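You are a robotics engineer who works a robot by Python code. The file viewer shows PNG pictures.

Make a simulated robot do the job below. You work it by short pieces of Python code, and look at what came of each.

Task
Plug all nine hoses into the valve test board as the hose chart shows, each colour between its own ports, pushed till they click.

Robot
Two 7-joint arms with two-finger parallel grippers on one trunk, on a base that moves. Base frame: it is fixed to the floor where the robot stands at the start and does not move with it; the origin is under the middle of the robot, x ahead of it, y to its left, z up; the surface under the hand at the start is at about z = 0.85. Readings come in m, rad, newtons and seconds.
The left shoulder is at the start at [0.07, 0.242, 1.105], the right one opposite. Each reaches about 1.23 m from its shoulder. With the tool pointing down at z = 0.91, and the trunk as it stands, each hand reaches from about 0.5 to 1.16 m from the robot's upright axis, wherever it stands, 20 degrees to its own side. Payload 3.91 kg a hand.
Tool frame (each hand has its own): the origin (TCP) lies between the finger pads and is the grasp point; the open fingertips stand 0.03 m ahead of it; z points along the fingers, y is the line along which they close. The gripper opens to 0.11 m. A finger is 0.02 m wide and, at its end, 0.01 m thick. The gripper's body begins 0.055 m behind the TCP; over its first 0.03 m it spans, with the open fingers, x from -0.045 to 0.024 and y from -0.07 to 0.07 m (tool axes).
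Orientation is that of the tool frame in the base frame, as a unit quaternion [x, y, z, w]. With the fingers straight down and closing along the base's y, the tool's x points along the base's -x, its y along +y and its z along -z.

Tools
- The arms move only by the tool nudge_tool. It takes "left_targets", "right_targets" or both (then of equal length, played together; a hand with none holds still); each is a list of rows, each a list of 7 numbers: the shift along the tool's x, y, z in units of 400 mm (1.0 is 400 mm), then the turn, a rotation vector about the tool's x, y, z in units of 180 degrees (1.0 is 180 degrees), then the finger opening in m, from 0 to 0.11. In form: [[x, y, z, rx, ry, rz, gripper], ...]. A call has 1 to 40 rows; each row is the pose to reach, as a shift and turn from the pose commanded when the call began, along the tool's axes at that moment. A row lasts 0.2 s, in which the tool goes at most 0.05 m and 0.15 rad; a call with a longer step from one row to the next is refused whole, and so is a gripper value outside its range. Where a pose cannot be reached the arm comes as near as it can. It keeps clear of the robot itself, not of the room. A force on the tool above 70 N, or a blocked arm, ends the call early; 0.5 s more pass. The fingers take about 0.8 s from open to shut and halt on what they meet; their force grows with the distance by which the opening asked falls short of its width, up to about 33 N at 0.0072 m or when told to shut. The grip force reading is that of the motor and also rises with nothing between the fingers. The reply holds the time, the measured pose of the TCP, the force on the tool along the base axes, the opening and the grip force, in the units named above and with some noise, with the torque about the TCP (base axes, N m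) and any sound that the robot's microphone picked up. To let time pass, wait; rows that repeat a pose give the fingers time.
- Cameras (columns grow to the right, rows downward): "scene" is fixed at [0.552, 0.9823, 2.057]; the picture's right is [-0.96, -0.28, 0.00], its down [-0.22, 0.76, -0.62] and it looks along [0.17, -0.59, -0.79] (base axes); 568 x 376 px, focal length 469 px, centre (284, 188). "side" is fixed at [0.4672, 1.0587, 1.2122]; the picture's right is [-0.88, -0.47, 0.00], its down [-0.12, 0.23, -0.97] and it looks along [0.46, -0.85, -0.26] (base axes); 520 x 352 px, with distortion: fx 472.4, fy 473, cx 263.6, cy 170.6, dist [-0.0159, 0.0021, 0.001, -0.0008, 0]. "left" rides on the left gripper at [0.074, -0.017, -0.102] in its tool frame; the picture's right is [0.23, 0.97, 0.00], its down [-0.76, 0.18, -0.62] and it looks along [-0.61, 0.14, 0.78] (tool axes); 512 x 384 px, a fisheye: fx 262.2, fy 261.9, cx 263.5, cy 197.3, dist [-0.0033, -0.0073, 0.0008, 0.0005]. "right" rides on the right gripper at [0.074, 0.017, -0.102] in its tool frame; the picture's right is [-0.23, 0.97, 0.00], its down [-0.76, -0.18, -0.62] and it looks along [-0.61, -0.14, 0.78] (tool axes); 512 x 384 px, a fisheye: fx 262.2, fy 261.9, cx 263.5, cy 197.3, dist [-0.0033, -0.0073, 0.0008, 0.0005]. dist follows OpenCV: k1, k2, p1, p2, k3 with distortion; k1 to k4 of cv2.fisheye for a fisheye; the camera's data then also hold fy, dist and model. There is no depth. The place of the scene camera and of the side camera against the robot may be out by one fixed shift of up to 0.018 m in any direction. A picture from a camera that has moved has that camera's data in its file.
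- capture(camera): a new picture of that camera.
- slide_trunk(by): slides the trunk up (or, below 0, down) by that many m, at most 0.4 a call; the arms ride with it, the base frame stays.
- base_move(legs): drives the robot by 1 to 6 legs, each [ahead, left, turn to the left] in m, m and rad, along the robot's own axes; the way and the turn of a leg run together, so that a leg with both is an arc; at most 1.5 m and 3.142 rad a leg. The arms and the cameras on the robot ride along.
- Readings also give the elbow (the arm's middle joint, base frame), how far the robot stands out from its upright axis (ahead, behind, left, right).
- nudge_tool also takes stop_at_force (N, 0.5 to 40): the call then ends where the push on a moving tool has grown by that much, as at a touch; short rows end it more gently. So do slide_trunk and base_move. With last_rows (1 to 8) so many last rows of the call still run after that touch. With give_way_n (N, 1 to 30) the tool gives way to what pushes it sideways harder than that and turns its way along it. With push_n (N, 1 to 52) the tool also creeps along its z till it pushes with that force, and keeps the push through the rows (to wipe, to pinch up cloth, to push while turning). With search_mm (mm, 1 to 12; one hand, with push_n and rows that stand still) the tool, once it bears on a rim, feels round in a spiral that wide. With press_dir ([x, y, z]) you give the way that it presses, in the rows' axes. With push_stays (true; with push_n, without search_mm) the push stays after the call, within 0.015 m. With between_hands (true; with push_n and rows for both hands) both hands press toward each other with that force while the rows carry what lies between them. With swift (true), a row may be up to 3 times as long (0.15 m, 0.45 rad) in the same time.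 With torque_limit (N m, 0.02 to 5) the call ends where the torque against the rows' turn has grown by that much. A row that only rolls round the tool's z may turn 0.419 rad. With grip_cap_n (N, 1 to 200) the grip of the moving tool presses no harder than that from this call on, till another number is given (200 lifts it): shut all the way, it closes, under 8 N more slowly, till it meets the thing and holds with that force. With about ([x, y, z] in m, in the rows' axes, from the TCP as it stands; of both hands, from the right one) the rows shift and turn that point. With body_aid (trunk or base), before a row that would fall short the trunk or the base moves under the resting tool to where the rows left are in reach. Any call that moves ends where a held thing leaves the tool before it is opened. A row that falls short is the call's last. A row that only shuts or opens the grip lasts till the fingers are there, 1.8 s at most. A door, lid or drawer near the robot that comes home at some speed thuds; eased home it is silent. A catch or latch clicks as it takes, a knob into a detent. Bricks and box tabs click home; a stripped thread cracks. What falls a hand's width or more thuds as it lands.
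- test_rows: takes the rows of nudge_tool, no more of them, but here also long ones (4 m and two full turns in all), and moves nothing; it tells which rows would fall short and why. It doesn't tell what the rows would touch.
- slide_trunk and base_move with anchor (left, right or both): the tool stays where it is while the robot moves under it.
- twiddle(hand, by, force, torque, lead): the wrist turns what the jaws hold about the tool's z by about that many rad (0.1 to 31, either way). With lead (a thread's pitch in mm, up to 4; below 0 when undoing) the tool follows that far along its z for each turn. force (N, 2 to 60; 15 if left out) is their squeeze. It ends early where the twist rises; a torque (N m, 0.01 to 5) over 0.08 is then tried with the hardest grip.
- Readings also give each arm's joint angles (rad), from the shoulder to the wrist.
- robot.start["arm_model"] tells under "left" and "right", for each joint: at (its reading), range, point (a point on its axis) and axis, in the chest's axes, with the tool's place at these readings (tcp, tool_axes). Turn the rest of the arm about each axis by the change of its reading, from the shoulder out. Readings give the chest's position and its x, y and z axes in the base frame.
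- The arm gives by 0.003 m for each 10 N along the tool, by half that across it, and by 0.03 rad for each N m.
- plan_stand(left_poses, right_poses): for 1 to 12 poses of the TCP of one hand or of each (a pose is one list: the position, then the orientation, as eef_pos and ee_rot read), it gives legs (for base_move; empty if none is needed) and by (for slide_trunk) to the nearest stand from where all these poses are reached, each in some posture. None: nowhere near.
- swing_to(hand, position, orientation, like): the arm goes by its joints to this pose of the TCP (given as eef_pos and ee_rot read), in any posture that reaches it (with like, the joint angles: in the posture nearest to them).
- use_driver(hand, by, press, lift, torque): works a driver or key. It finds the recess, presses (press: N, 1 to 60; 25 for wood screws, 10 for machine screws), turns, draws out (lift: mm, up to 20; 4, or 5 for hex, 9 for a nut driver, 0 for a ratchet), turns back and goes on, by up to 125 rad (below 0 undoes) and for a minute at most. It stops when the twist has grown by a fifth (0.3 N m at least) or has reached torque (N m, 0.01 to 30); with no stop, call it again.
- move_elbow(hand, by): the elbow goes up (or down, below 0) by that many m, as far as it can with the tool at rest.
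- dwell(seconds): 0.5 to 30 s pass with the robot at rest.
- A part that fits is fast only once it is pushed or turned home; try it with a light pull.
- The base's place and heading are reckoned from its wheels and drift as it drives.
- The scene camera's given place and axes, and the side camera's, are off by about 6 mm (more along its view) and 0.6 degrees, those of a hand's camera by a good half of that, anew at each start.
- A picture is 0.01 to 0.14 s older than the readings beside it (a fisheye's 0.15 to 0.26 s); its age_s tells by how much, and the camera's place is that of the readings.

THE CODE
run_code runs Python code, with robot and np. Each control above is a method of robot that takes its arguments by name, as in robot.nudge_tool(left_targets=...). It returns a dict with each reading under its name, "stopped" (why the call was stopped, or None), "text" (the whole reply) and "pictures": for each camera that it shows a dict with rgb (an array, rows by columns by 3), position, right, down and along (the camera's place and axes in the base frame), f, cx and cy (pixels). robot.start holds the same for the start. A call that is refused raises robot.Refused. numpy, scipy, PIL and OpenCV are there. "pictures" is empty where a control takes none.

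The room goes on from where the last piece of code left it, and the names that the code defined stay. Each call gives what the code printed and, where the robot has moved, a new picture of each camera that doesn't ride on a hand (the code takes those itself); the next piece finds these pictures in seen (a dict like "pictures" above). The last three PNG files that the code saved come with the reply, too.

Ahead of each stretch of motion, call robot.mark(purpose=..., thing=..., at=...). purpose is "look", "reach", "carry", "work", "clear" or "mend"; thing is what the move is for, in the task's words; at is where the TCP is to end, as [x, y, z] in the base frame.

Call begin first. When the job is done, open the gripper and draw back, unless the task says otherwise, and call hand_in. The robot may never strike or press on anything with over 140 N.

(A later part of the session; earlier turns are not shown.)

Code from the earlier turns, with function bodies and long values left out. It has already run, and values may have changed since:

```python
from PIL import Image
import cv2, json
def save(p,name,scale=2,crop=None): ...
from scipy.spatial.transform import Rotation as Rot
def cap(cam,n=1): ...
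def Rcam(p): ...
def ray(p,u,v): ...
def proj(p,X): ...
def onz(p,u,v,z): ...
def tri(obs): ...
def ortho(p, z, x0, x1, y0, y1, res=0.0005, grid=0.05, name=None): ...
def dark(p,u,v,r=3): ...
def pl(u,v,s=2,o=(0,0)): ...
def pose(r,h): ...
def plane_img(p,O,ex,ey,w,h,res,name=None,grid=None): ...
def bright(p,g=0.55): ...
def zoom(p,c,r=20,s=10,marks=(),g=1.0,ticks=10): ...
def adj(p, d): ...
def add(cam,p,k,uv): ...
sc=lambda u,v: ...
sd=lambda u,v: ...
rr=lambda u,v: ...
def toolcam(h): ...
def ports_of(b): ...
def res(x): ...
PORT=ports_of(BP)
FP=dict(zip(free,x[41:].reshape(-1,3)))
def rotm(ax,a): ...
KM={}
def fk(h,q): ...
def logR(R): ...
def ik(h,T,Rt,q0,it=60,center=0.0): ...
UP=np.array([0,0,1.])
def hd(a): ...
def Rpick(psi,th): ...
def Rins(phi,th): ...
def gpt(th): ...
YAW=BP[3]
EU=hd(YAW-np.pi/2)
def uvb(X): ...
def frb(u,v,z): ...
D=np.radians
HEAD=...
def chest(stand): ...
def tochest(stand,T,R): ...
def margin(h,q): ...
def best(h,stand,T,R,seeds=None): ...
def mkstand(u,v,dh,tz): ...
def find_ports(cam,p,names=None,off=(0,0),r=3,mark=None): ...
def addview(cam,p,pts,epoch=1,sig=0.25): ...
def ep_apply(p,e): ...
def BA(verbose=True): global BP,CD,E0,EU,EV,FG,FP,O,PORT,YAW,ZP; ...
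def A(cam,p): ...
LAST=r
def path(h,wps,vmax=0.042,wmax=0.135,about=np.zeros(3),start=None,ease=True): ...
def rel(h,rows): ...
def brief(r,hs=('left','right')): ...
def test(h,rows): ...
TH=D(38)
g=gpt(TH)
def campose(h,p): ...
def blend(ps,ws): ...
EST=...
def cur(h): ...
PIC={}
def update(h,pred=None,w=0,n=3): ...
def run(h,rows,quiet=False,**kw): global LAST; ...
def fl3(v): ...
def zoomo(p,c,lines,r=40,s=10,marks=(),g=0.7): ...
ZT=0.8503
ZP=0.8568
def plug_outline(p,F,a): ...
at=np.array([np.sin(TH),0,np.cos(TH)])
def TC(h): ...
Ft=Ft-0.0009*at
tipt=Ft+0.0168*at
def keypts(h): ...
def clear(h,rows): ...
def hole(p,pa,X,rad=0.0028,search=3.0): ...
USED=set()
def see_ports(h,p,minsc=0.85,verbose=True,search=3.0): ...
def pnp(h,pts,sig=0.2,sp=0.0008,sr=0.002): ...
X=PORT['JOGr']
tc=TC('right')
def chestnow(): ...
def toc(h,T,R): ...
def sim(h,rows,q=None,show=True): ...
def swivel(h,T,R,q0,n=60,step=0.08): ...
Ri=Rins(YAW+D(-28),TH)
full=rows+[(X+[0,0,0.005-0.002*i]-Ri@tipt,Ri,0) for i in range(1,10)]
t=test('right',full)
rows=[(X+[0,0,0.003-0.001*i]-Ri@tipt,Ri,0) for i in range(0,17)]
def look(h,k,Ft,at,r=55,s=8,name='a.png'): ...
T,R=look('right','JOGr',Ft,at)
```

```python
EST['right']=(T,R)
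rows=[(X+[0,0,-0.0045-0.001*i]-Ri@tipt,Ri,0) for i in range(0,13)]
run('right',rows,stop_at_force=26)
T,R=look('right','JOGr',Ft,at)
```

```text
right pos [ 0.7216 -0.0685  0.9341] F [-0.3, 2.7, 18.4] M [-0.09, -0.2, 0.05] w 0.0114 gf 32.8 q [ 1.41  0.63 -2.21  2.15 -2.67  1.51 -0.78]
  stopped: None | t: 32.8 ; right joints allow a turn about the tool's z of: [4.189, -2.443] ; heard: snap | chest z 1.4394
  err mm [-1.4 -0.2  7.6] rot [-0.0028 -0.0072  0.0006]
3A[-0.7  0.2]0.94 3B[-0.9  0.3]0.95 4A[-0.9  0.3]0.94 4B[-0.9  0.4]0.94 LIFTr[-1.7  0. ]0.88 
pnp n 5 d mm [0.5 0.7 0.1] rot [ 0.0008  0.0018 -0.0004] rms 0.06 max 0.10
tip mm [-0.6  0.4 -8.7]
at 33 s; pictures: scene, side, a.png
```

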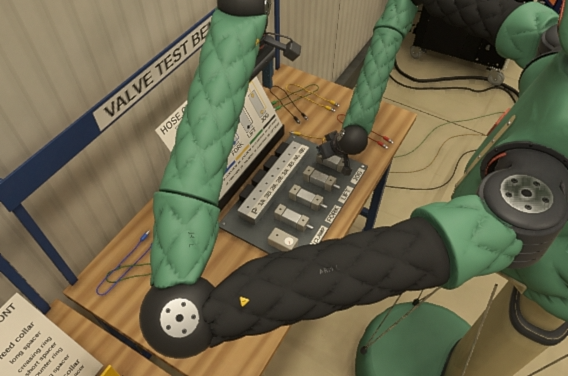

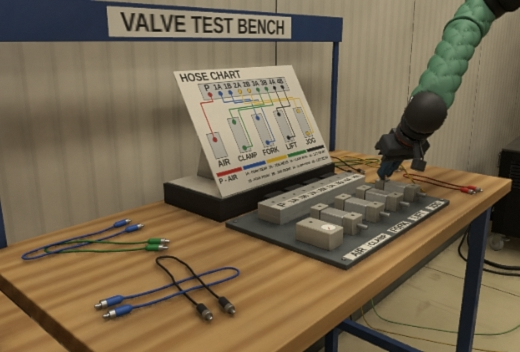

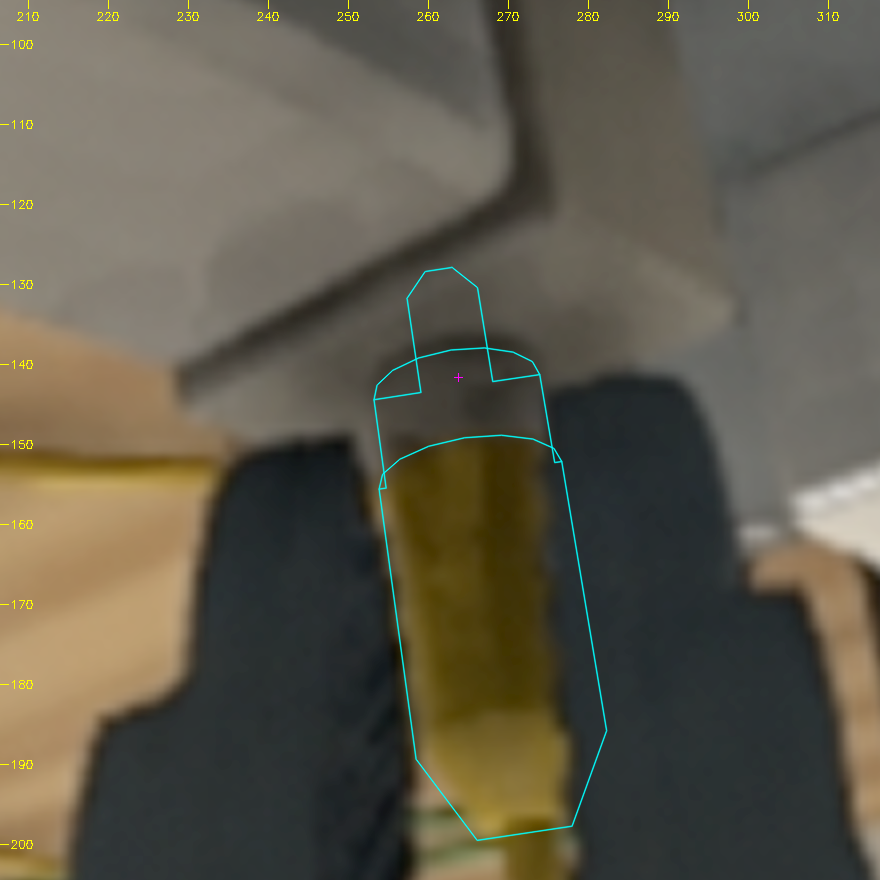

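```python
EST['right']=(X+[0,0,-0.0165]-Ri@tipt,Ri)
rows=[(X+[0,0,z]-Ri@tipt,Ri,0) for z in (-0.012,-0.009,-0.0075,-0.0068,-0.0068)]
run('right',rows)
T,R=look('right','JOGr',Ft,at)
```

```text
right pos [ 0.7221 -0.069   0.9344] F [2.1, 5.7, -6.3] M [0.29, 0.02, 0.09] w 0.0114 gf 33.1 q [ 1.42  0.64 -2.21  2.16 -2.66  1.5  -0.79]
  stopped: None | t: 33.9 ; right joints allow a turn about the tool's z of: [4.189, -2.443] | chest z 1.4387
  err mm [-0.3 -0.2 -0.8] rot [0.0089 0.0062 0.0035]
3A[0.6 2.3]0.95 3B[0.6 2.3]0.97 4A[0.3 2.5]0.95 4B[0.2 2.6]0.95 LIFTr[1.1 2.6]0.88 
pnp n 5 d mm [ 0.4  0.  -1.7] rot [0.002  0.0029 0.0011] rms 0.09 max 0.19
tip mm [ 0.1  0.2 -8.9]
at 34 s; pictures: scene, side, a.png
```

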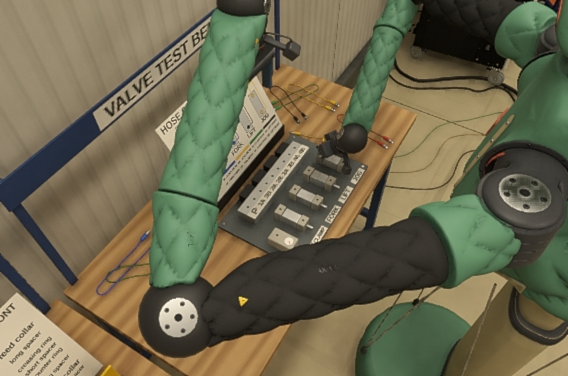

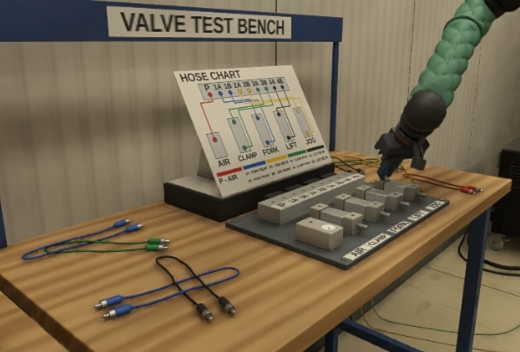

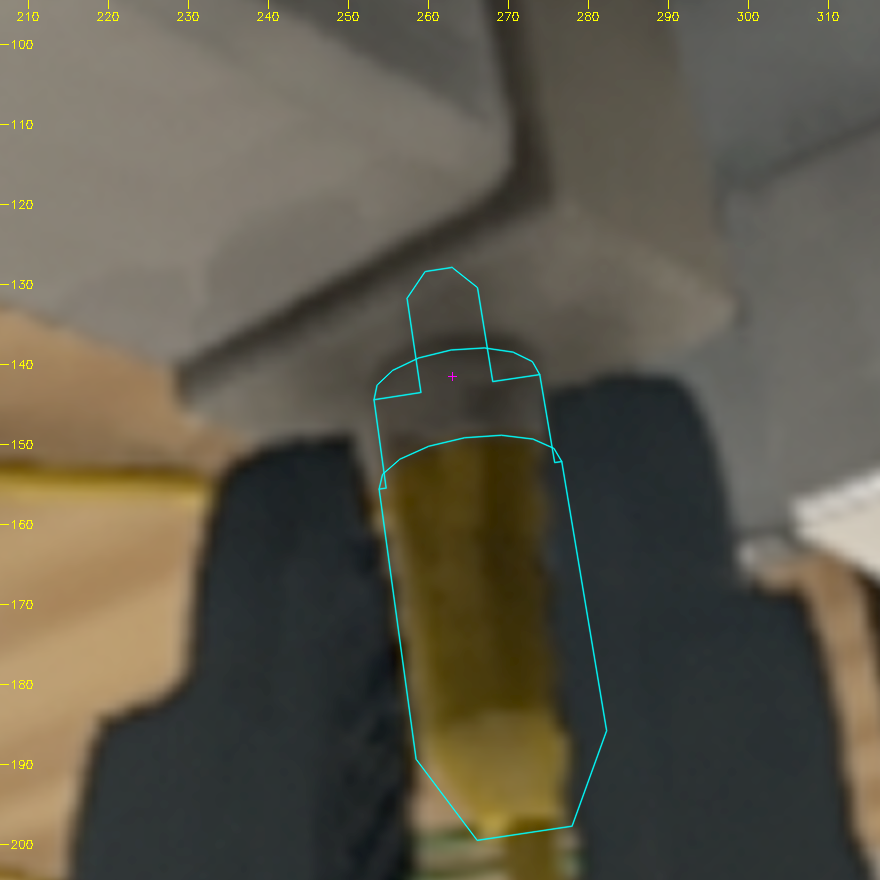

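```python
USED.add('JOGr'); EST['right']=(X+[0,0,-0.0068]-Ri@tipt,Ri)
T0=X+[0,0,-0.0085]-Ri@tipt
robot.mark(purpose='clear',thing='yellow hose at JOG rear port',at=fl3(T0-0.06*Ri[:,2]))
rows=[(T0,Ri,0.02),(T0,Ri,0.02)]+path('right',[(T0-0.06*Ri[:,2],Ri,0.02)],start=(T0,Ri,0.02),vmax=0.03)
run('right',rows)
save(PIC['right'],'r.png')
def overview(name='a.png',z=0.87,box=(0.5,1.05,-0.5,0.3),res=0.0007,cams=('scene','left')):
    ims=[]
    for c in cams:
        p=cap(c,4) if c not in KM else None
        if c in KM: update(c,EST[c],8,n=4); p=PIC[c]
        ims.append(ortho(A(c,p),z,*box,res=res))
    Image.fromarray(np.vstack(ims) if ims[0].shape[1]>ims[0].shape[0]*1.2 else np.hstack(ims)).save(name)
overview(z=ZP,box=(0.6,0.95,-0.45,0.0),res=0.0006)
```

```text
right pos [ 0.6963 -0.0464  0.9835] F [0.3, -0.1, 1.0] M [-0.01, 0.01, -0.03] w 0.0205 gf 0.1 q [ 1.45  0.63 -2.17  2.26 -2.61  1.61 -0.76]
  stopped: None | t: 35.5 ; right joints allow a turn about the tool's z of: [4.189, -2.443] | chest z 1.4396
  err mm [ 0.9 -1.6  2.3] rot [ 0.0008  0.0042 -0.0015]
at 35 s; pictures: scene, side, r.png, a.png
```

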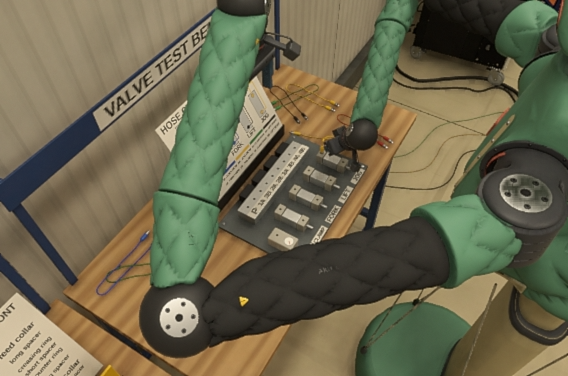

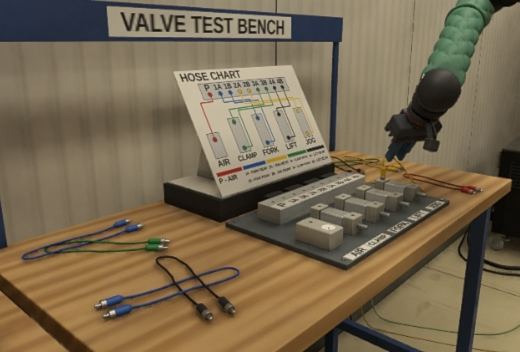

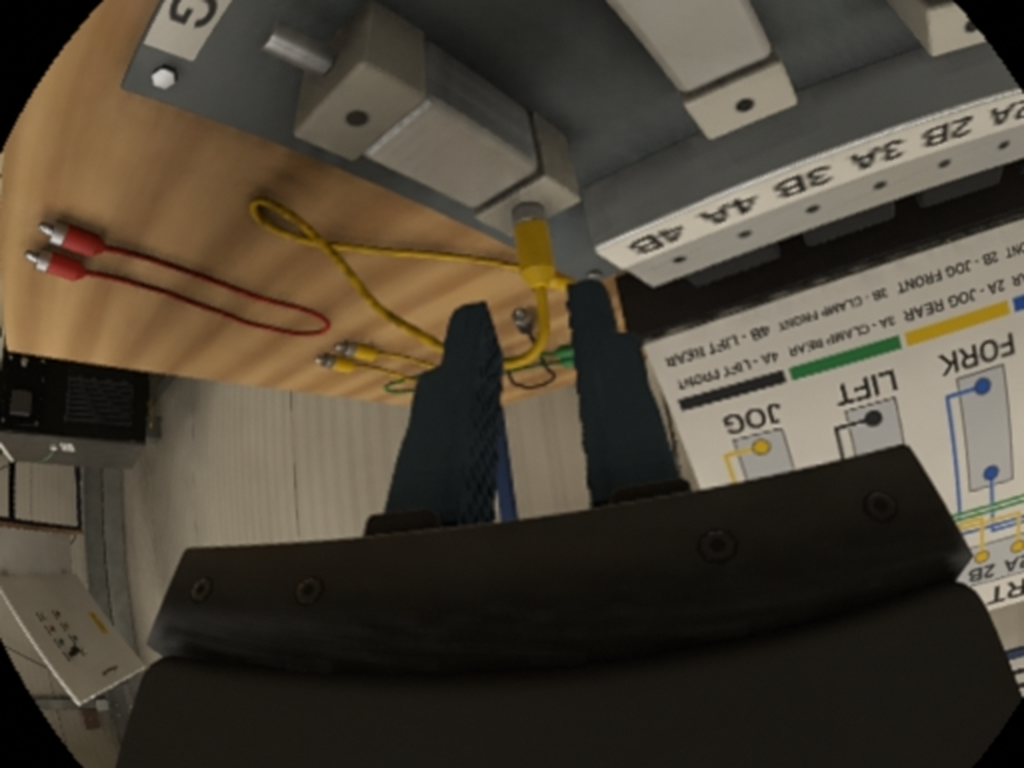

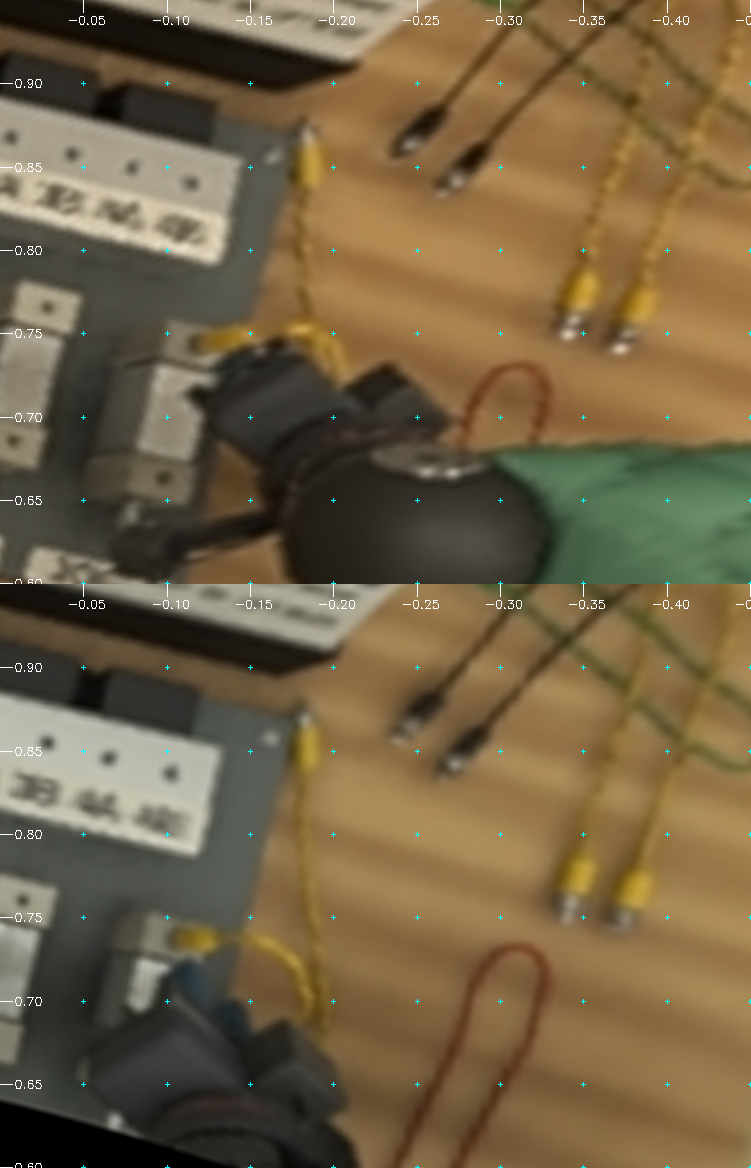

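```python
def flip(q):
    q=np.array(q,float); q[4]+=np.pi*(1 if q[4]<0 else -1); q[5]*=-1; q[6]+=np.pi*(1 if q[6]<0 else -1); return q
def wrap(q): return (np.array(q)+np.pi)%(2*np.pi)-np.pi
def postures(h,T,R,show=True,elb=(-0.45,0.1)):
    Tc,Rc=toc(h,T,R); m=KM[h]; sv=m['rng'].copy(); m['rng']=np.array([[-9,9]]*7,float); m['rng'][3]=[0.04,2.8]
    q,e=ik(h,Tc,Rc,[1,0.9,-1.4,1.8,-1.5,1.2,-1.5],it=80); m['rng']=sv
    out=[]
    for q,el in swivel(h,T,R,q,n=45,step=0.12):
        for qq in (wrap(q),wrap(flip(wrap(q)))):
            if margin(h,qq).min()>0 and elb[0]<el[2]<elb[1] and abs(el[1])>0.3: out.append((qq,el,margin(h,qq).min()))
    if show:
        for sg in (1,-1):
            o=[x for x in out if x[0][5]*sg>0]
            for qq,el,mm in o[::max(1,len(o)//4)]: print('  ',np.round(qq,2),np.round(el,2),'%.2f'%mm)
    return out
C=np.array([0.852,-0.184,ZP]); Rg=Rpick(D(0),TH); print('pick'); po=postures('right',C-Rg@g,Rg)
for l in (0,30,60):
    Ri=Rins(YAW+D(l),TH); print('2A',l); _=postures('right',PORT['2A']-Ri@tipt,Ri)
print(LAST['right_joint angles'])
Lc=A('left',PIC['left']); Sc=A('scene',cap('scene',6))
Image.fromarray(np.hstack([ortho(p,ZP,0.8,0.92,-0.24,-0.12,res=0.0002,grid=0.02) for p in (Lc,Sc)])).save('a.png')
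```

```text
pick
   [ 0.11  0.63 -0.5   1.88  0.22 -0.79 -2.66] [ 0.14 -0.54 -0.44] 0.34
   [ 0.42  0.87 -0.99  1.88  0.08 -0.73 -2.13] [ 0.23 -0.64 -0.33] 0.64
   [ 0.84  0.96 -1.55  1.88 -0.06 -0.73 -1.7 ] [ 0.32 -0.66 -0.22] 0.64
   [ 1.27  0.89 -2.11  1.88 -0.18 -0.76 -1.28] [ 0.41 -0.64 -0.12] 0.45
2A 0
   [ 0.96  0.48 -1.57  1.92 -2.85  1.44 -1.61] [ 0.47 -0.46 -0.28] 0.01
   [ 1.15  0.46 -1.79  1.92 -2.76  1.38 -1.43] [ 0.51 -0.45 -0.21] 0.10
   [ 1.33  0.41 -2.01  1.92 -2.68  1.31 -1.25] [ 0.55 -0.43 -0.13] 0.18
   [ 1.51  0.31 -2.21  1.92 -2.62  1.21 -1.07] [ 0.58 -0.38 -0.05] 0.25
   [ 1.65  0.18 -2.4   1.92 -2.56  1.1  -0.87] [ 0.6  -0.31  0.02] 0.16
   [ 0.53  0.38 -1.07  1.92  0.05 -1.52  1.1 ] [ 0.34 -0.41 -0.43] 0.49
   [ 0.83  0.47 -1.42  1.92  0.23 -1.48  1.41] [ 0.43 -0.46 -0.33] 0.53
   [ 1.15  0.46 -1.79  1.92  0.38 -1.38  1.71] [ 0.51 -0.45 -0.21] 0.59
   [ 1.45  0.35 -2.15  1.92  0.5  -1.24  2.01] [ 0.57 -0.4  -0.08] 0.42
2A 30
   [ 0.46  0.45 -0.95  1.95 -2.82  1.23 -2.6 ] [ 0.31 -0.45 -0.43] 0.04
   [ 0.76  0.58 -1.32  1.95 -2.75  1.13 -2.29] [ 0.4  -0.51 -0.33] 0.11
   [ 1.09  0.59 -1.7   1.95 -2.73  1.01 -1.99] [ 0.47 -0.51 -0.22] 0.14
   [ 1.39  0.51 -2.07  1.95 -2.74  0.89 -1.66] [ 0.54 -0.48 -0.1 ] 0.12
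   [ 1.64  0.33 -2.39  1.95 -2.81  0.78 -1.27] [ 0.58 -0.4   0.01] 0.05
   [ 0.46  0.45 -0.95  1.95  0.32 -1.23  0.54] [ 0.31 -0.45 -0.43] 0.56
   [ 0.83  0.59 -1.4   1.95  0.4  -1.1   0.91] [ 0.41 -0.51 -0.31] 0.56
   [ 1.21  0.57 -1.85  1.95  0.42 -0.96  1.28] [ 0.5  -0.5  -0.17] 0.56
   [ 1.55  0.41 -2.27  1.95  0.37 -0.83  1.71] [ 0.57 -0.43 -0.03] 0.29
2A 60
   [ 0.41  0.44 -0.78  1.88 -2.41  1.18  2.95] [ 0.29 -0.45 -0.44] 0.05
   [ 1.06  0.66 -1.62  1.88 -2.31  0.72 -2.78] [ 0.45 -0.54 -0.22] 0.22
   [ 1.35  0.6  -1.99  1.88 -2.39  0.54 -2.47] [ 0.51 -0.52 -0.11] 0.47
   [ 1.56  0.49 -2.27  1.88 -2.6   0.4  -2.07] [ 0.55 -0.47 -0.03] 0.26
   [ 0.41  0.44 -0.78  1.88  0.73 -1.18 -0.19] [ 0.29 -0.45 -0.44] 0.63
   [ 0.81  0.64 -1.31  1.88  0.83 -0.88  0.16] [ 0.4  -0.54 -0.3 ] 0.63
   [ 1.24  0.64 -1.85  1.88  0.8  -0.61  0.54] [ 0.49 -0.53 -0.15] 0.63
   [ 1.56  0.49 -2.27  1.88  0.54 -0.4   1.07] [ 0.55 -0.47 -0.03] 0.30
   [ 1.72  0.34 -2.5   1.88  0.1  -0.32  1.7 ] [ 0.58 -0.4   0.05] 0.06
[1.449, 0.63, -2.175, 2.265, -2.611, 1.607, -0.763]
at 35 s; pictures: a.png
```

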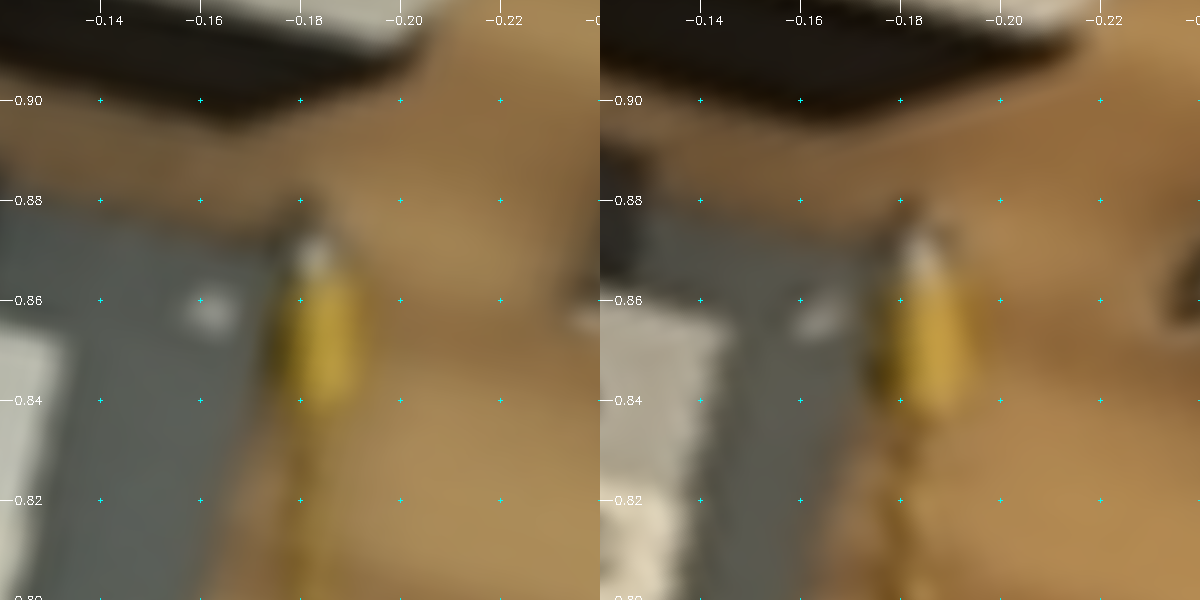

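```python
def fromc(h,q):
    bx,by,hh=LAST['robot x, y, heading']; c=np.array(LAST['chest position']); Rz=rotm(UP,hh); Rc=Rz@rotm([0,1,0],0.017); c=c+Rz@[0.009,0,0]
    p,R,pts,_=fk(h,q); return c+Rc@p,Rc@R,c+pts@Rc.T
def jpath(h,qa,qb,n=15):
    rows=[fromc(h,qa+(qb-qa)*s)[:2]+(0,) for s in np.linspace(0,1,n)]
    for T,R,_ in rows[::2]: print(np.round(uvb(T),3),np.round(uvb(T+0.03*R[:,2])[2],3))
    clear(h,rows); return rows
T,R=cur('right'); lift=path('right',[(T+[0,0,0.08]+0.04*EU,R,0.012)])
Q,_,_=sim('right',lift)
TH2=D(45); g2=gpt(TH2); Rg=Rpick(D(0),TH2); Th=np.array([0.828,-0.184,ZP+0.12])-Rg@g2
qb,e=ik('right',*toc('right',Th,Rg),[1.0,0.95,-1.7,2.0,0,-0.8,-1.55]); print(qb,e)
_=jpath('right',Q[-1],qb)
for k in ['Y2a','K2a','G2a','Ra']:
    R_=Rpick(D(HEAD[k]),TH); print(k); _=postures('right',FP[k]-R_@g,R_)
```

```text
sim end [ 1.57  0.76 -2.16  2.38 -2.54  1.61 -0.84] min margin 0.13 j4 row 3 maxerr 0.0001
[ 1.2046  1.0529 -1.779   2.0853  0.2986 -0.845  -1.8   ] 0.00014759491390035816
[ 0.184 -0.138  1.062] 1.038
[ 0.149 -0.2    1.013] 0.984
[ 0.094 -0.243  1.016] 0.989
[ 0.042 -0.234  1.053] 1.033
[ 0.023 -0.168  1.09 ] 1.078
[ 0.057 -0.075  1.096] 1.086
[ 0.142 -0.003  1.06 ] 1.047
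[0.251 0.009 1.   ] 0.979
clear body/fingers/chart [0.107  0.0825 0.092 ] [14  2 13] 15
Y2a
   [ 1.03  0.7  -1.48  1.06 -1.48  1.98 -2.75] [ 0.44 -0.56 -0.22] 0.03
   [ 1.16  0.7  -1.75  1.06 -1.31  1.87 -2.77] [ 0.46 -0.56 -0.18] 0.13
   [ 1.29  0.67 -2.01  1.06 -1.14  1.77 -2.81] [ 0.48 -0.55 -0.14] 0.19
   [ 1.4   0.61 -2.27  1.06 -0.96  1.67 -2.87] [ 0.51 -0.53 -0.1 ] 0.13
   [ 1.49  0.53 -2.52  1.06 -0.77  1.58 -2.95] [ 0.53 -0.5  -0.06] 0.04
   [ 1.03  0.7  -1.48  1.06  1.66 -1.98  0.39] [ 0.44 -0.56 -0.22] 0.03
   [ 1.16  0.7  -1.75  1.06  1.83 -1.87  0.37] [ 0.46 -0.56 -0.18] 0.13
   [ 1.29  0.67 -2.01  1.06  2.   -1.77  0.33] [ 0.48 -0.55 -0.14] 0.24
   [ 1.4   0.61 -2.27  1.06  2.18 -1.67  0.27] [ 0.51 -0.53 -0.1 ] 0.29
   [ 1.49  0.53 -2.52  1.06  2.37 -1.58  0.19] [ 0.53 -0.5  -0.06] 0.04
K2a
   [ 0.85  0.5  -0.92  0.86 -1.55  1.99 -2.31] [ 0.44 -0.48 -0.3 ] 0.02
   [ 1.01  0.57 -1.36  0.86 -1.22  1.83 -2.34] [ 0.47 -0.5  -0.24] 0.18
   [ 1.19  0.57 -1.8   0.86 -0.89  1.69 -2.42] [ 0.5  -0.5  -0.18] 0.32
   [ 1.35  0.5  -2.23  0.86 -0.56  1.58 -2.55] [ 0.53 -0.48 -0.12] 0.33
   [ 0.85  0.5  -0.92  0.86  1.59 -1.99  0.83] [ 0.44 -0.48 -0.3 ] 0.02
   [ 0.98  0.56 -1.27  0.86  1.86 -1.86  0.81] [ 0.46 -0.5  -0.25] 0.15
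   [ 1.12  0.57 -1.62  0.86  2.12 -1.74  0.76] [ 0.49 -0.5  -0.2 ] 0.27
   [ 1.26  0.55 -1.97  0.86  2.38 -1.64  0.67] [ 0.51 -0.49 -0.16] 0.37
   [ 1.38  0.48 -2.32  0.86  2.66 -1.56  0.57] [ 0.54 -0.47 -0.11] 0.21
G2a
   [ 0.4   0.37 -0.06  1.27 -1.93  1.32 -1.25] [ 0.29 -0.44 -0.45] 0.69
   [ 0.58  0.74 -0.75  1.27 -1.37  0.89 -1.21] [ 0.31 -0.59 -0.33] 1.12
   [ 0.97  0.87 -1.47  1.27 -0.79  0.6  -1.44] [ 0.37 -0.63 -0.21] 1.10
   [ 1.31  0.83 -2.06  1.27 -0.09  0.49 -1.87] [ 0.43 -0.62 -0.11] 0.50
   [ 0.4   0.37 -0.06  1.27  1.21 -1.32  1.89] [ 0.29 -0.44 -0.45] 0.69
   [ 0.51  0.67 -0.59  1.27  1.65 -0.97  1.94] [ 0.3  -0.56 -0.36] 1.03
   [ 0.79  0.84 -1.16  1.27  2.08 -0.71  1.84] [ 0.35 -0.62 -0.26] 0.78
   [ 1.09  0.87 -1.68  1.27  2.57 -0.55  1.58] [ 0.39 -0.63 -0.17] 0.29
   [ 1.53  0.69 -2.51  1.27 -2.56 -0.55  0.83] [ 0.49 -0.57 -0.04] 0.05
Ra
   [ 0.25  0.87 -0.65  1.75 -1.57  2.   -2.16] [ 0.18 -0.64 -0.34] 0.01
   [ 0.53  1.01 -1.07  1.75 -1.4   1.77 -2.18] [ 0.24 -0.68 -0.26] 0.24
   [ 0.86  1.06 -1.52  1.75 -1.27  1.59 -2.22] [ 0.29 -0.7  -0.19] 0.42
   [ 1.19  1.03 -1.96  1.75 -1.13  1.42 -2.29] [ 0.34 -0.69 -0.12] 0.58
   [ 1.48  0.92 -2.38  1.75 -0.94  1.24 -2.4 ] [ 0.4  -0.66 -0.05] 0.19
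   [ 0.25  0.87 -0.65  1.75  1.57 -2.    0.98] [ 0.18 -0.64 -0.34] 0.01
   [ 0.53  1.01 -1.07  1.75  1.74 -1.77  0.96] [ 0.24 -0.68 -0.26] 0.24
   [ 0.86  1.06 -1.52  1.75  1.87 -1.59  0.92] [ 0.29 -0.7  -0.19] 0.42
   [ 1.19  1.03 -1.96  1.75  2.02 -1.42  0.85] [ 0.34 -0.69 -0.12] 0.58
   [ 1.48  0.92 -2.38  1.75  2.21 -1.24  0.74] [ 0.4  -0.66 -0.05] 0.19
at 35 s; pictures: none, as the robot has not moved
```

```python
def quat(R): return [float(v) for v in Rot.from_matrix(R).as_quat()]
def swing(h,T,R,like):
    global LAST
    LAST=robot.swing_to(hand=h,position=fl3(T),orientation=quat(R),like=[float(v) for v in like])
    mm=update(h,(T,R),1); brief(LAST,(h,)); print('  err mm',np.round((mm[0]-T)*1e3,1),'rot',logR(mm[1]@R.T))
robot.mark(purpose='reach',thing='yellow hose, second plug',at=fl3(np.array([0.828,-0.184,ZP])-Rg@g2))
run('right',lift)
swing('right',Th,Rg,qb)
save(PIC['right'],'r.png')
ortho(A('right',PIC['right']),ZP,0.79,0.90,-0.24,-0.13,res=0.000125,grid=0.01,name='a.png')
```

```text
right pos [ 0.686  -0.0834  1.0628] F [-0.3, -0.5, 0.2] M [0.04, 0.02, 0.01] w 0.0123 gf 0.1 q [ 1.58  0.75 -2.16  2.38 -2.53  1.61 -0.84]
  stopped: None | t: 36.7 ; right joints allow a turn about the tool's z of: [4.363, -2.443] | chest z 1.4403
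  err mm [ 0.1 -0.5  0.1] rot [ 0.0006  0.0051 -0.0008]
right pos [ 0.8131 -0.1845  1.    ] F [0.2, 0.1, 0.0] M [-0.01, -0.01, -0.02] w 0.0123 gf 0.0 q [ 1.19  1.05 -1.76  2.09  0.3  -0.85 -1.81]
  stopped: None | t: 42.3 | chest z 1.4397
  err mm [-0.1 -1.  -0.3] rot [0.001  0.0007 0.0018]
at 42 s; pictures: scene, side, r.png, a.png
```

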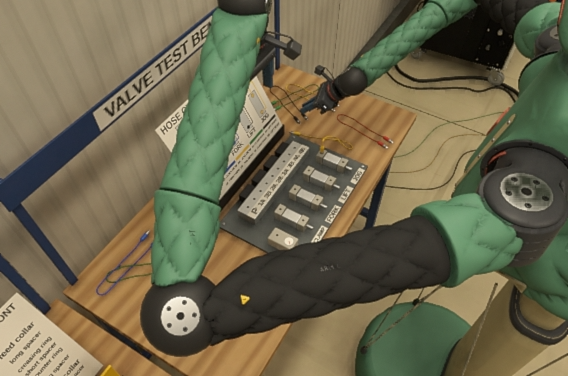

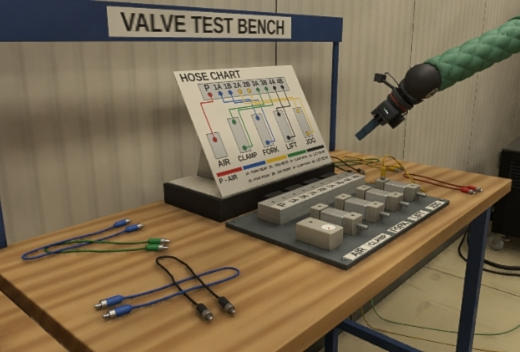

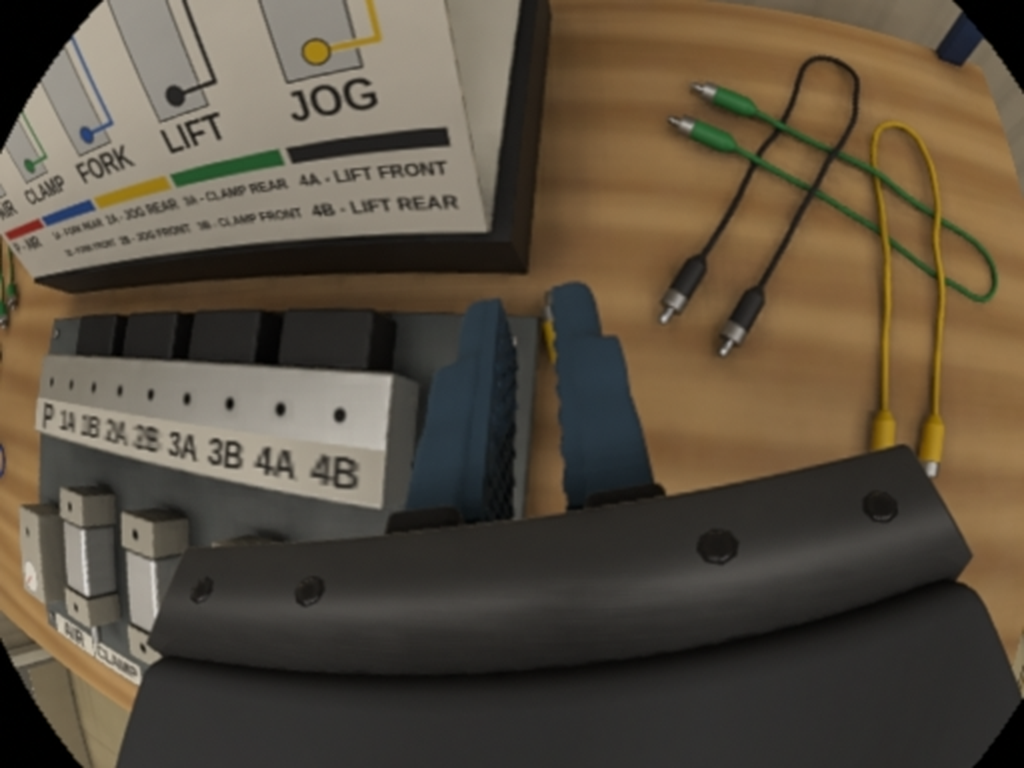

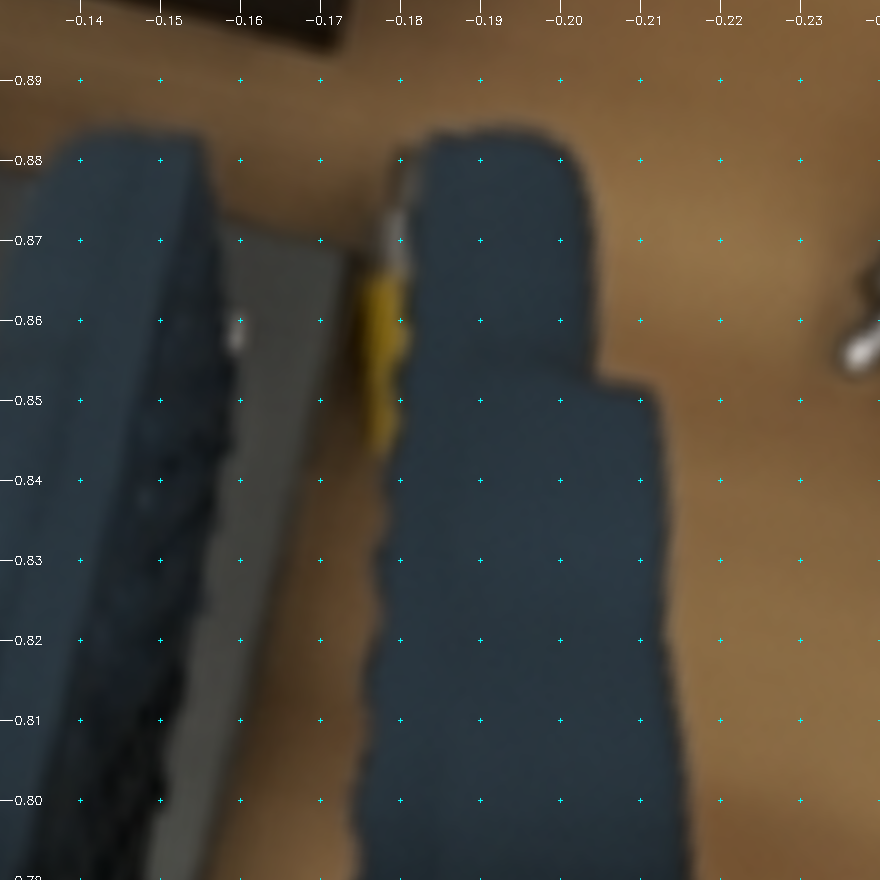

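```python
pts=see_ports('right',PIC['right']); addview('right',PIC['right'],pts); EST['right']=pnp('right',pts)
Gp=np.array([0.816,-0.1808,ZP]); Rg=Rpick(D(-2),TH2)
rows=path('right',[(Gp+[0,0,0.016],Rg,0.012)],about=g2,vmax=0.03)
run('right',rows)
def settle(h):
    pts=see_ports(h,PIC[h])
    if len(pts)>=3:
        T,R=EST[h]=pnp(h,pts); tc=toolcam(h); p=PIC[h]; p['position']=T+R@tc['position']; p['right'],p['down'],p['along']=(R@Rcam(tc)).T
settle('right'); save(PIC['right'],'r.png')
ortho(A('right',PIC['right']),ZP-0.003,0.78,0.89,-0.24,-0.13,res=0.000125,grid=0.01,name='a.png')
```

```text
P[-0.9 -0.3]0.97 1A[-0.9 -0.2]0.95 1B[-1.1 -0.3]0.96 2A[-1.2 -0.2]0.98 2B[-1.2 -0.2]0.97 3A[-1.2 -0.1]0.97 3B[-1.2  0. ]0.98 4A[-1.2  0. ]0.98 4B[-1.1  0.1]0.96 CLAMPr[-0.8  0.1]0.96 CLAMPf[-0.6  0.1]0.97 FORKr[-0.8  0.2]0.97 FORKf[-0.7  0.3]0.96 AIR[-0.8 -0.1]0.94 
pnp n 14 d mm [ 0.5 -0.2 -1.7] rot [0.0002 0.0033 0.0007] rms 0.08 max 0.15
right pos [ 0.8006 -0.1781  0.8977] F [-0.1, -0.9, -0.1] M [0.01, 0.01, 0.0] w 0.0123 gf 0.1 q [ 1.03  0.99 -1.75  1.98  0.11 -0.82 -1.68]
  stopped: None | t: 43.8 ; right joints allow a turn about the tool's z of: [5.934, -1.92] | chest z 1.4397
  err mm [-0.3  1.2  0.6] rot [ 0.002  -0.001   0.0019]
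2B[ 0.5 -1.5]0.94 3A[ 0.6 -1.5]0.95 3B[ 0.9 -1.5]0.95 4A[ 1.  -1.5]0.95 4B[ 1.4 -1.5]0.92 LIFTr[ 0.9 -0.9]0.95 
pnp n 6 d mm [-0.4  1.4  0. ] rot [0.0002 0.0015 0.0023] rms 0.09 max 0.26
at 44 s; pictures: scene, side, r.png, a.png
```

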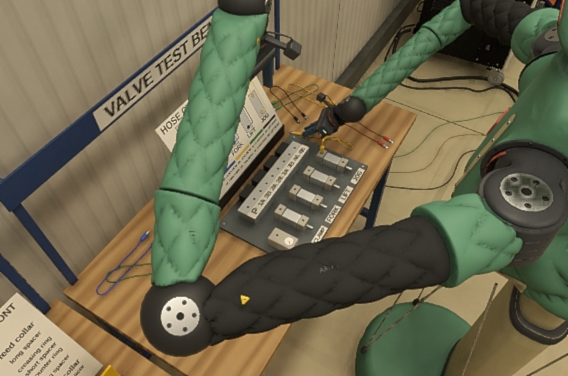

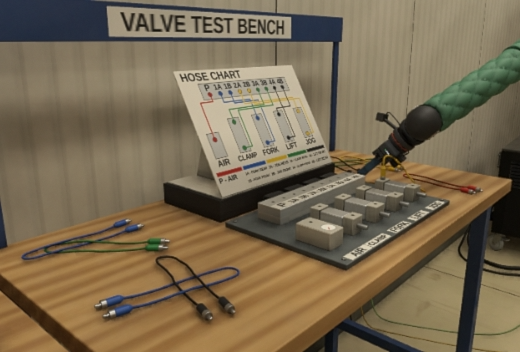

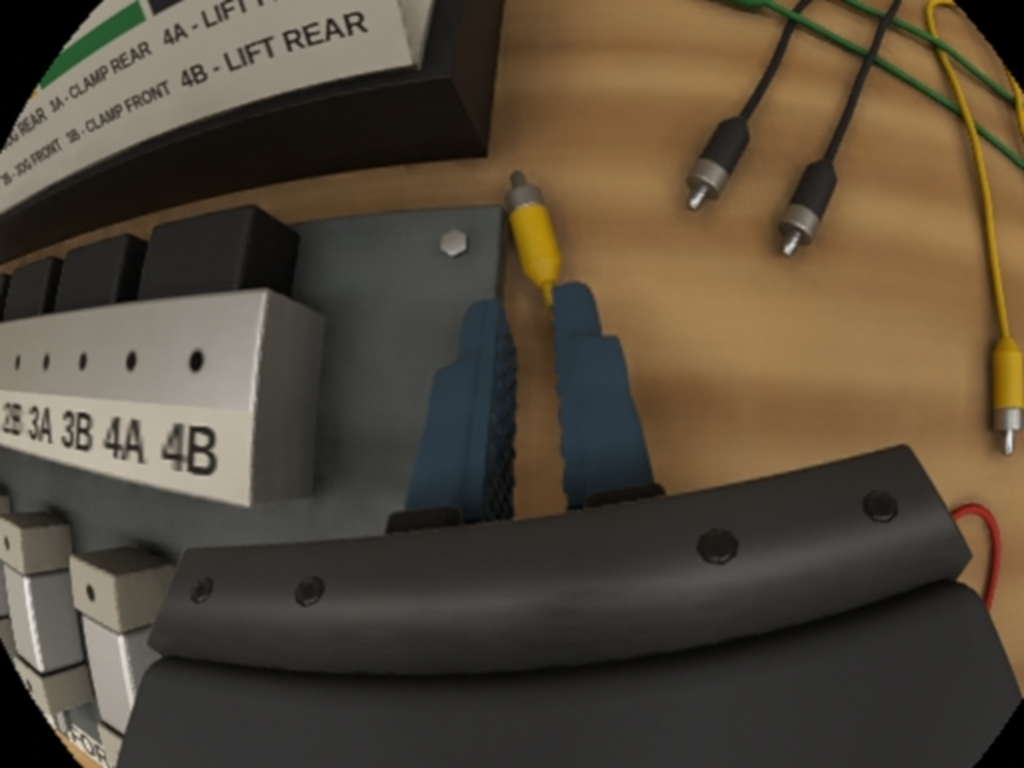

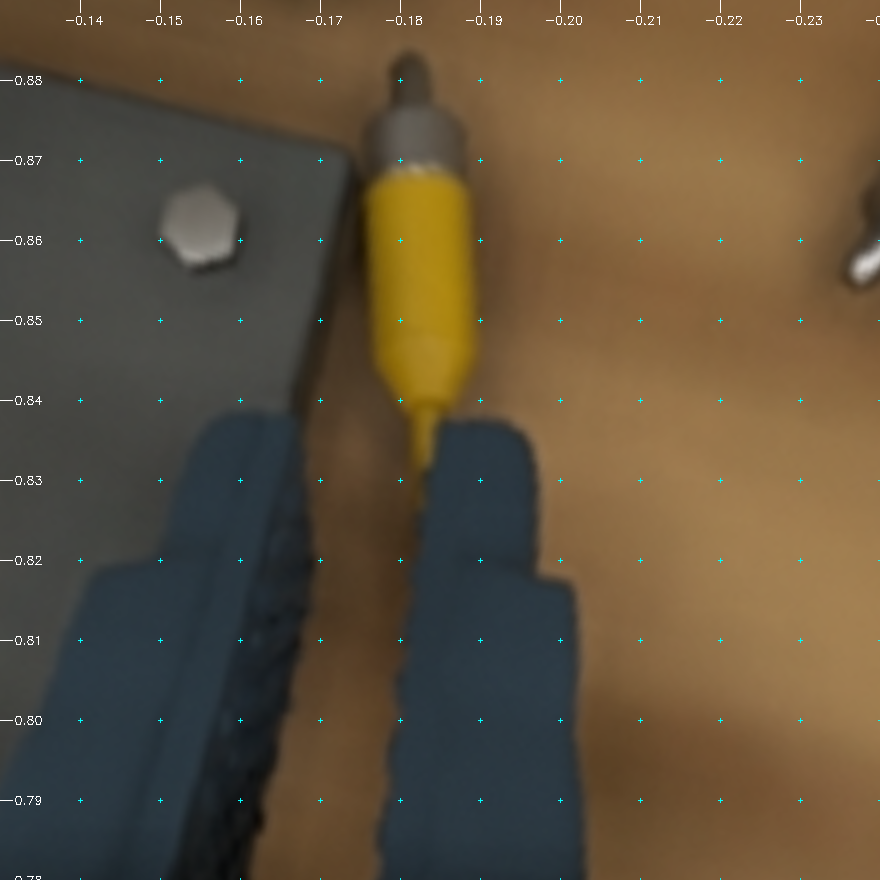

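```python
Gp=np.array([0.825,-0.1865,ZT+0.0053+0.0012]); Rg=Rpick(D(0),TH2)
rows=path('right',[(Gp+[0,0,0.009],Rg,0.012),(Gp,Rg,0.012)],about=g2,vmax=0.008)
rows+=path('right',[(Gp+[-0.003,-0.022,0],Rg,0.012)],about=g2,vmax=0.008,start=rows[-1])
robot.mark(purpose='mend',thing='yellow hose plug off the board edge',at=fl3(rows[-1][0]))
run('right',rows,stop_at_force=6); settle('right')
ortho(A('right',PIC['right']),ZP,0.79,0.90,-0.25,-0.14,res=0.000125,grid=0.01,name='a.png'); print(cur('right')[0]+cur('right')[1]@g2)
```

```text
right pos [ 0.8083 -0.2106  0.8805] F [-0.5, 0.0, -0.3] M [-0.02, -0.04, -0.02] w 0.0123 gf 0.1 q [ 1.03  1.   -1.76  1.92  0.1  -0.73 -1.7 ]
  stopped: None | t: 46.4 ; right joints allow a turn about the tool's z of: [6.109, -1.92] | chest z 1.4397
  err mm [ 1.1 -1.6  1.1] rot [-0.0011 -0.0009 -0.0097]
3B[0.4 2.2]0.95 4A[0.6 2.2]0.94 4B[0.9 2.2]0.93 LIFTr[1.4 2.2]0.94 
pnp n 4 d mm [1.  0.6 0.3] rot [ 0.0005  0.001  -0.004 ] rms 0.07 max 0.16
[ 0.8233 -0.2085  0.8575]
at 47 s; pictures: scene, side, a.png
```

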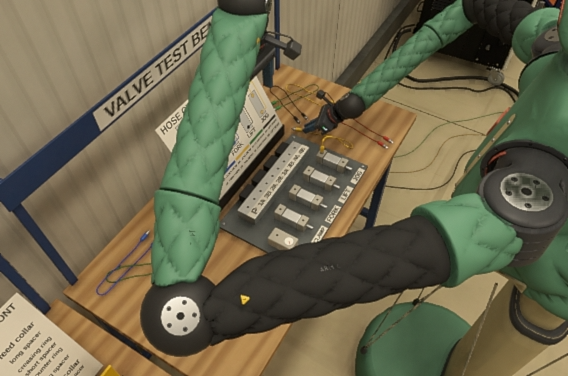

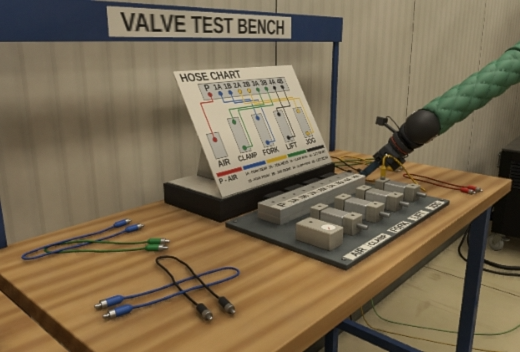

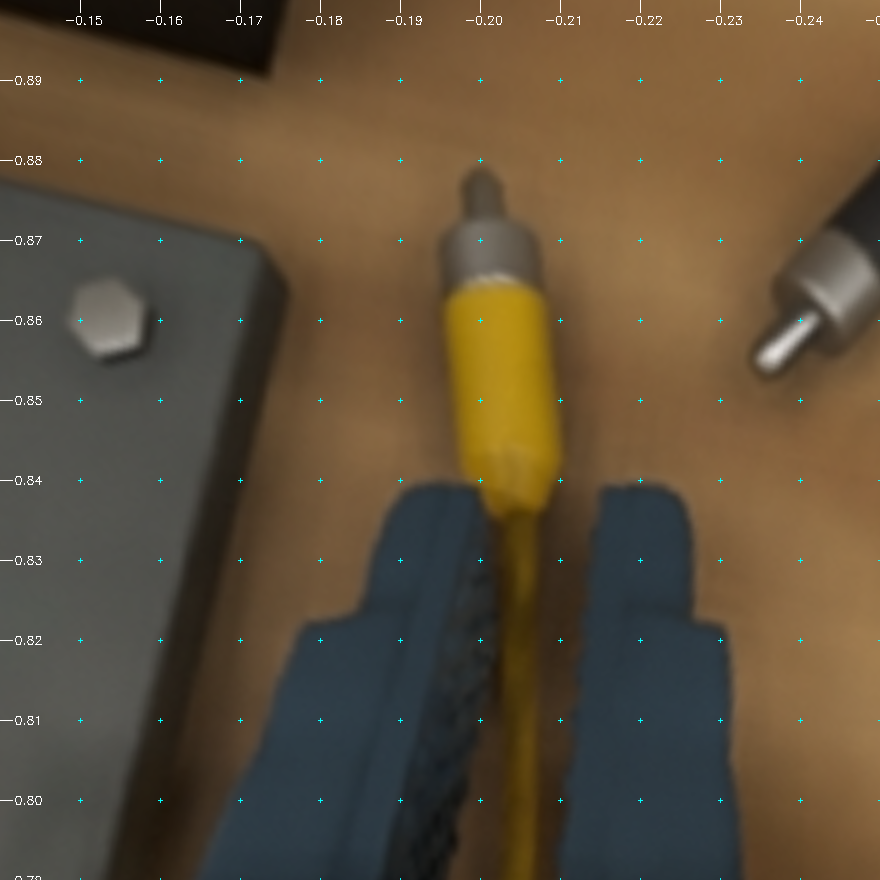

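```python
def axis_t(th): return np.array([np.sin(th),0,np.cos(th)])
HELD={}
def boot_edge(h,p,Ft,at,show=True):
    """slide the plug model along its axis till the boot's front edge fits"""
    tc=TC(h); v=Ft-tc['position']; n=np.cross(at,v); n/=np.linalg.norm(n); m=np.cross(n,at); m*=np.sign(-m@v)
    ss=np.arange(-0.006,0.0061,0.0001); ts=np.linspace(np.pi*0.3,np.pi*0.7,9)
    P=Ft+ss[:,None,None]*at+0.0065*(np.cos(ts)[None,:,None]*n+np.sin(ts)[None,:,None]*m)
    uv=proj(tc,P).astype(np.float32); col=cv2.remap(p['rgb'].astype(np.float32),uv[...,0],uv[...,1],cv2.INTER_LINEAR).mean(1)
    sat=(col.max(1)-col.min(1))/col.max(1)
    sig=sat if sat[:15].mean()>0.4 else -col.mean(1)
    d=sig[:-10]-sig[10:]; i=np.argmax(d); return ss[i+5]
def shut(h,F,a,th,name='a.png'):
    T,R=cur(h); run(h,[(T,R,0.0)]); settle(h); T,R=cur(h)
    at=R.T@a; at[1]=0; at/=np.linalg.norm(at); Ft=R.T@(F-T); Ft[1]=0
    p=cap(h,5); ds=boot_edge(h,p,Ft,at); Ft=Ft+ds*at
    nrm=np.array([at[2],0,-at[0]]); c=np.array([-0.0095,0,0.03])
    print('ds %.4f'%ds,'axis over low corner %.4f'%((Ft-c)@nrm),'edge ahead of low corner %.4f'%((Ft-c)@at))
    HELD[h]=dict(Ft=Ft,at=at,th=np.arctan2(at[0],at[2]),tip=Ft+0.0168*at)
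    Image.fromarray(zoomo(p,(263,165),plug_outline(TC(h),Ft,at),r=48,s=8)).save(name)
tip=np.array([0.8793,-0.2000,ZP]); tail=np.array([0.8362,-0.2047,ZP]); a=(tip-tail)/np.linalg.norm(tip-tail); F=tip-0.0168*a
th=D(42); gg=gpt(th); Rg=Rpick(np.arctan2(a[1],a[0]),th); G=F-0.0105*a; G[2]=ZT+0.0053+0.0008
robot.mark(purpose='reach',thing='yellow hose, second plug',at=fl3(G-Rg@gg))
rows=path('right',[(G-0.024*a,Rg,0.024),(G,Rg,0.024)],about=gg,vmax=0.008)
run('right',rows); settle('right')
Image.fromarray(zoomo(PIC['right'],(263,165),plug_outline(A('right',PIC['right']),F,a),r=48,s=8)).save('b.png')
```

```text
right pos [ 0.8342 -0.2053  0.8802] F [-0.7, 1.1, 0.4] M [0.0, 0.01, 0.02] w 0.0245 gf 0.1 q [ 1.03  0.98 -1.75  1.86  0.05 -0.61 -1.74]
  stopped: None | t: 48.1 ; right joints allow a turn about the tool's z of: [6.109, -2.094] | chest z 1.4397
  err mm [-2.1 -1.4  1.8] rot [-0.005  -0.0057 -0.0017]
3B[ 0.1 -1.1]0.94 4A[ 0.4 -1.1]0.95 4B[ 0.6 -1.1]0.92 LIFTr[0.5 0.1]0.94 
pnp n 4 d mm [-0.7  1.7 -0.6] rot [-0.0001  0.0015 -0.0008] rms 0.15 max 0.35
at 48 s; pictures: scene, side, b.png
```

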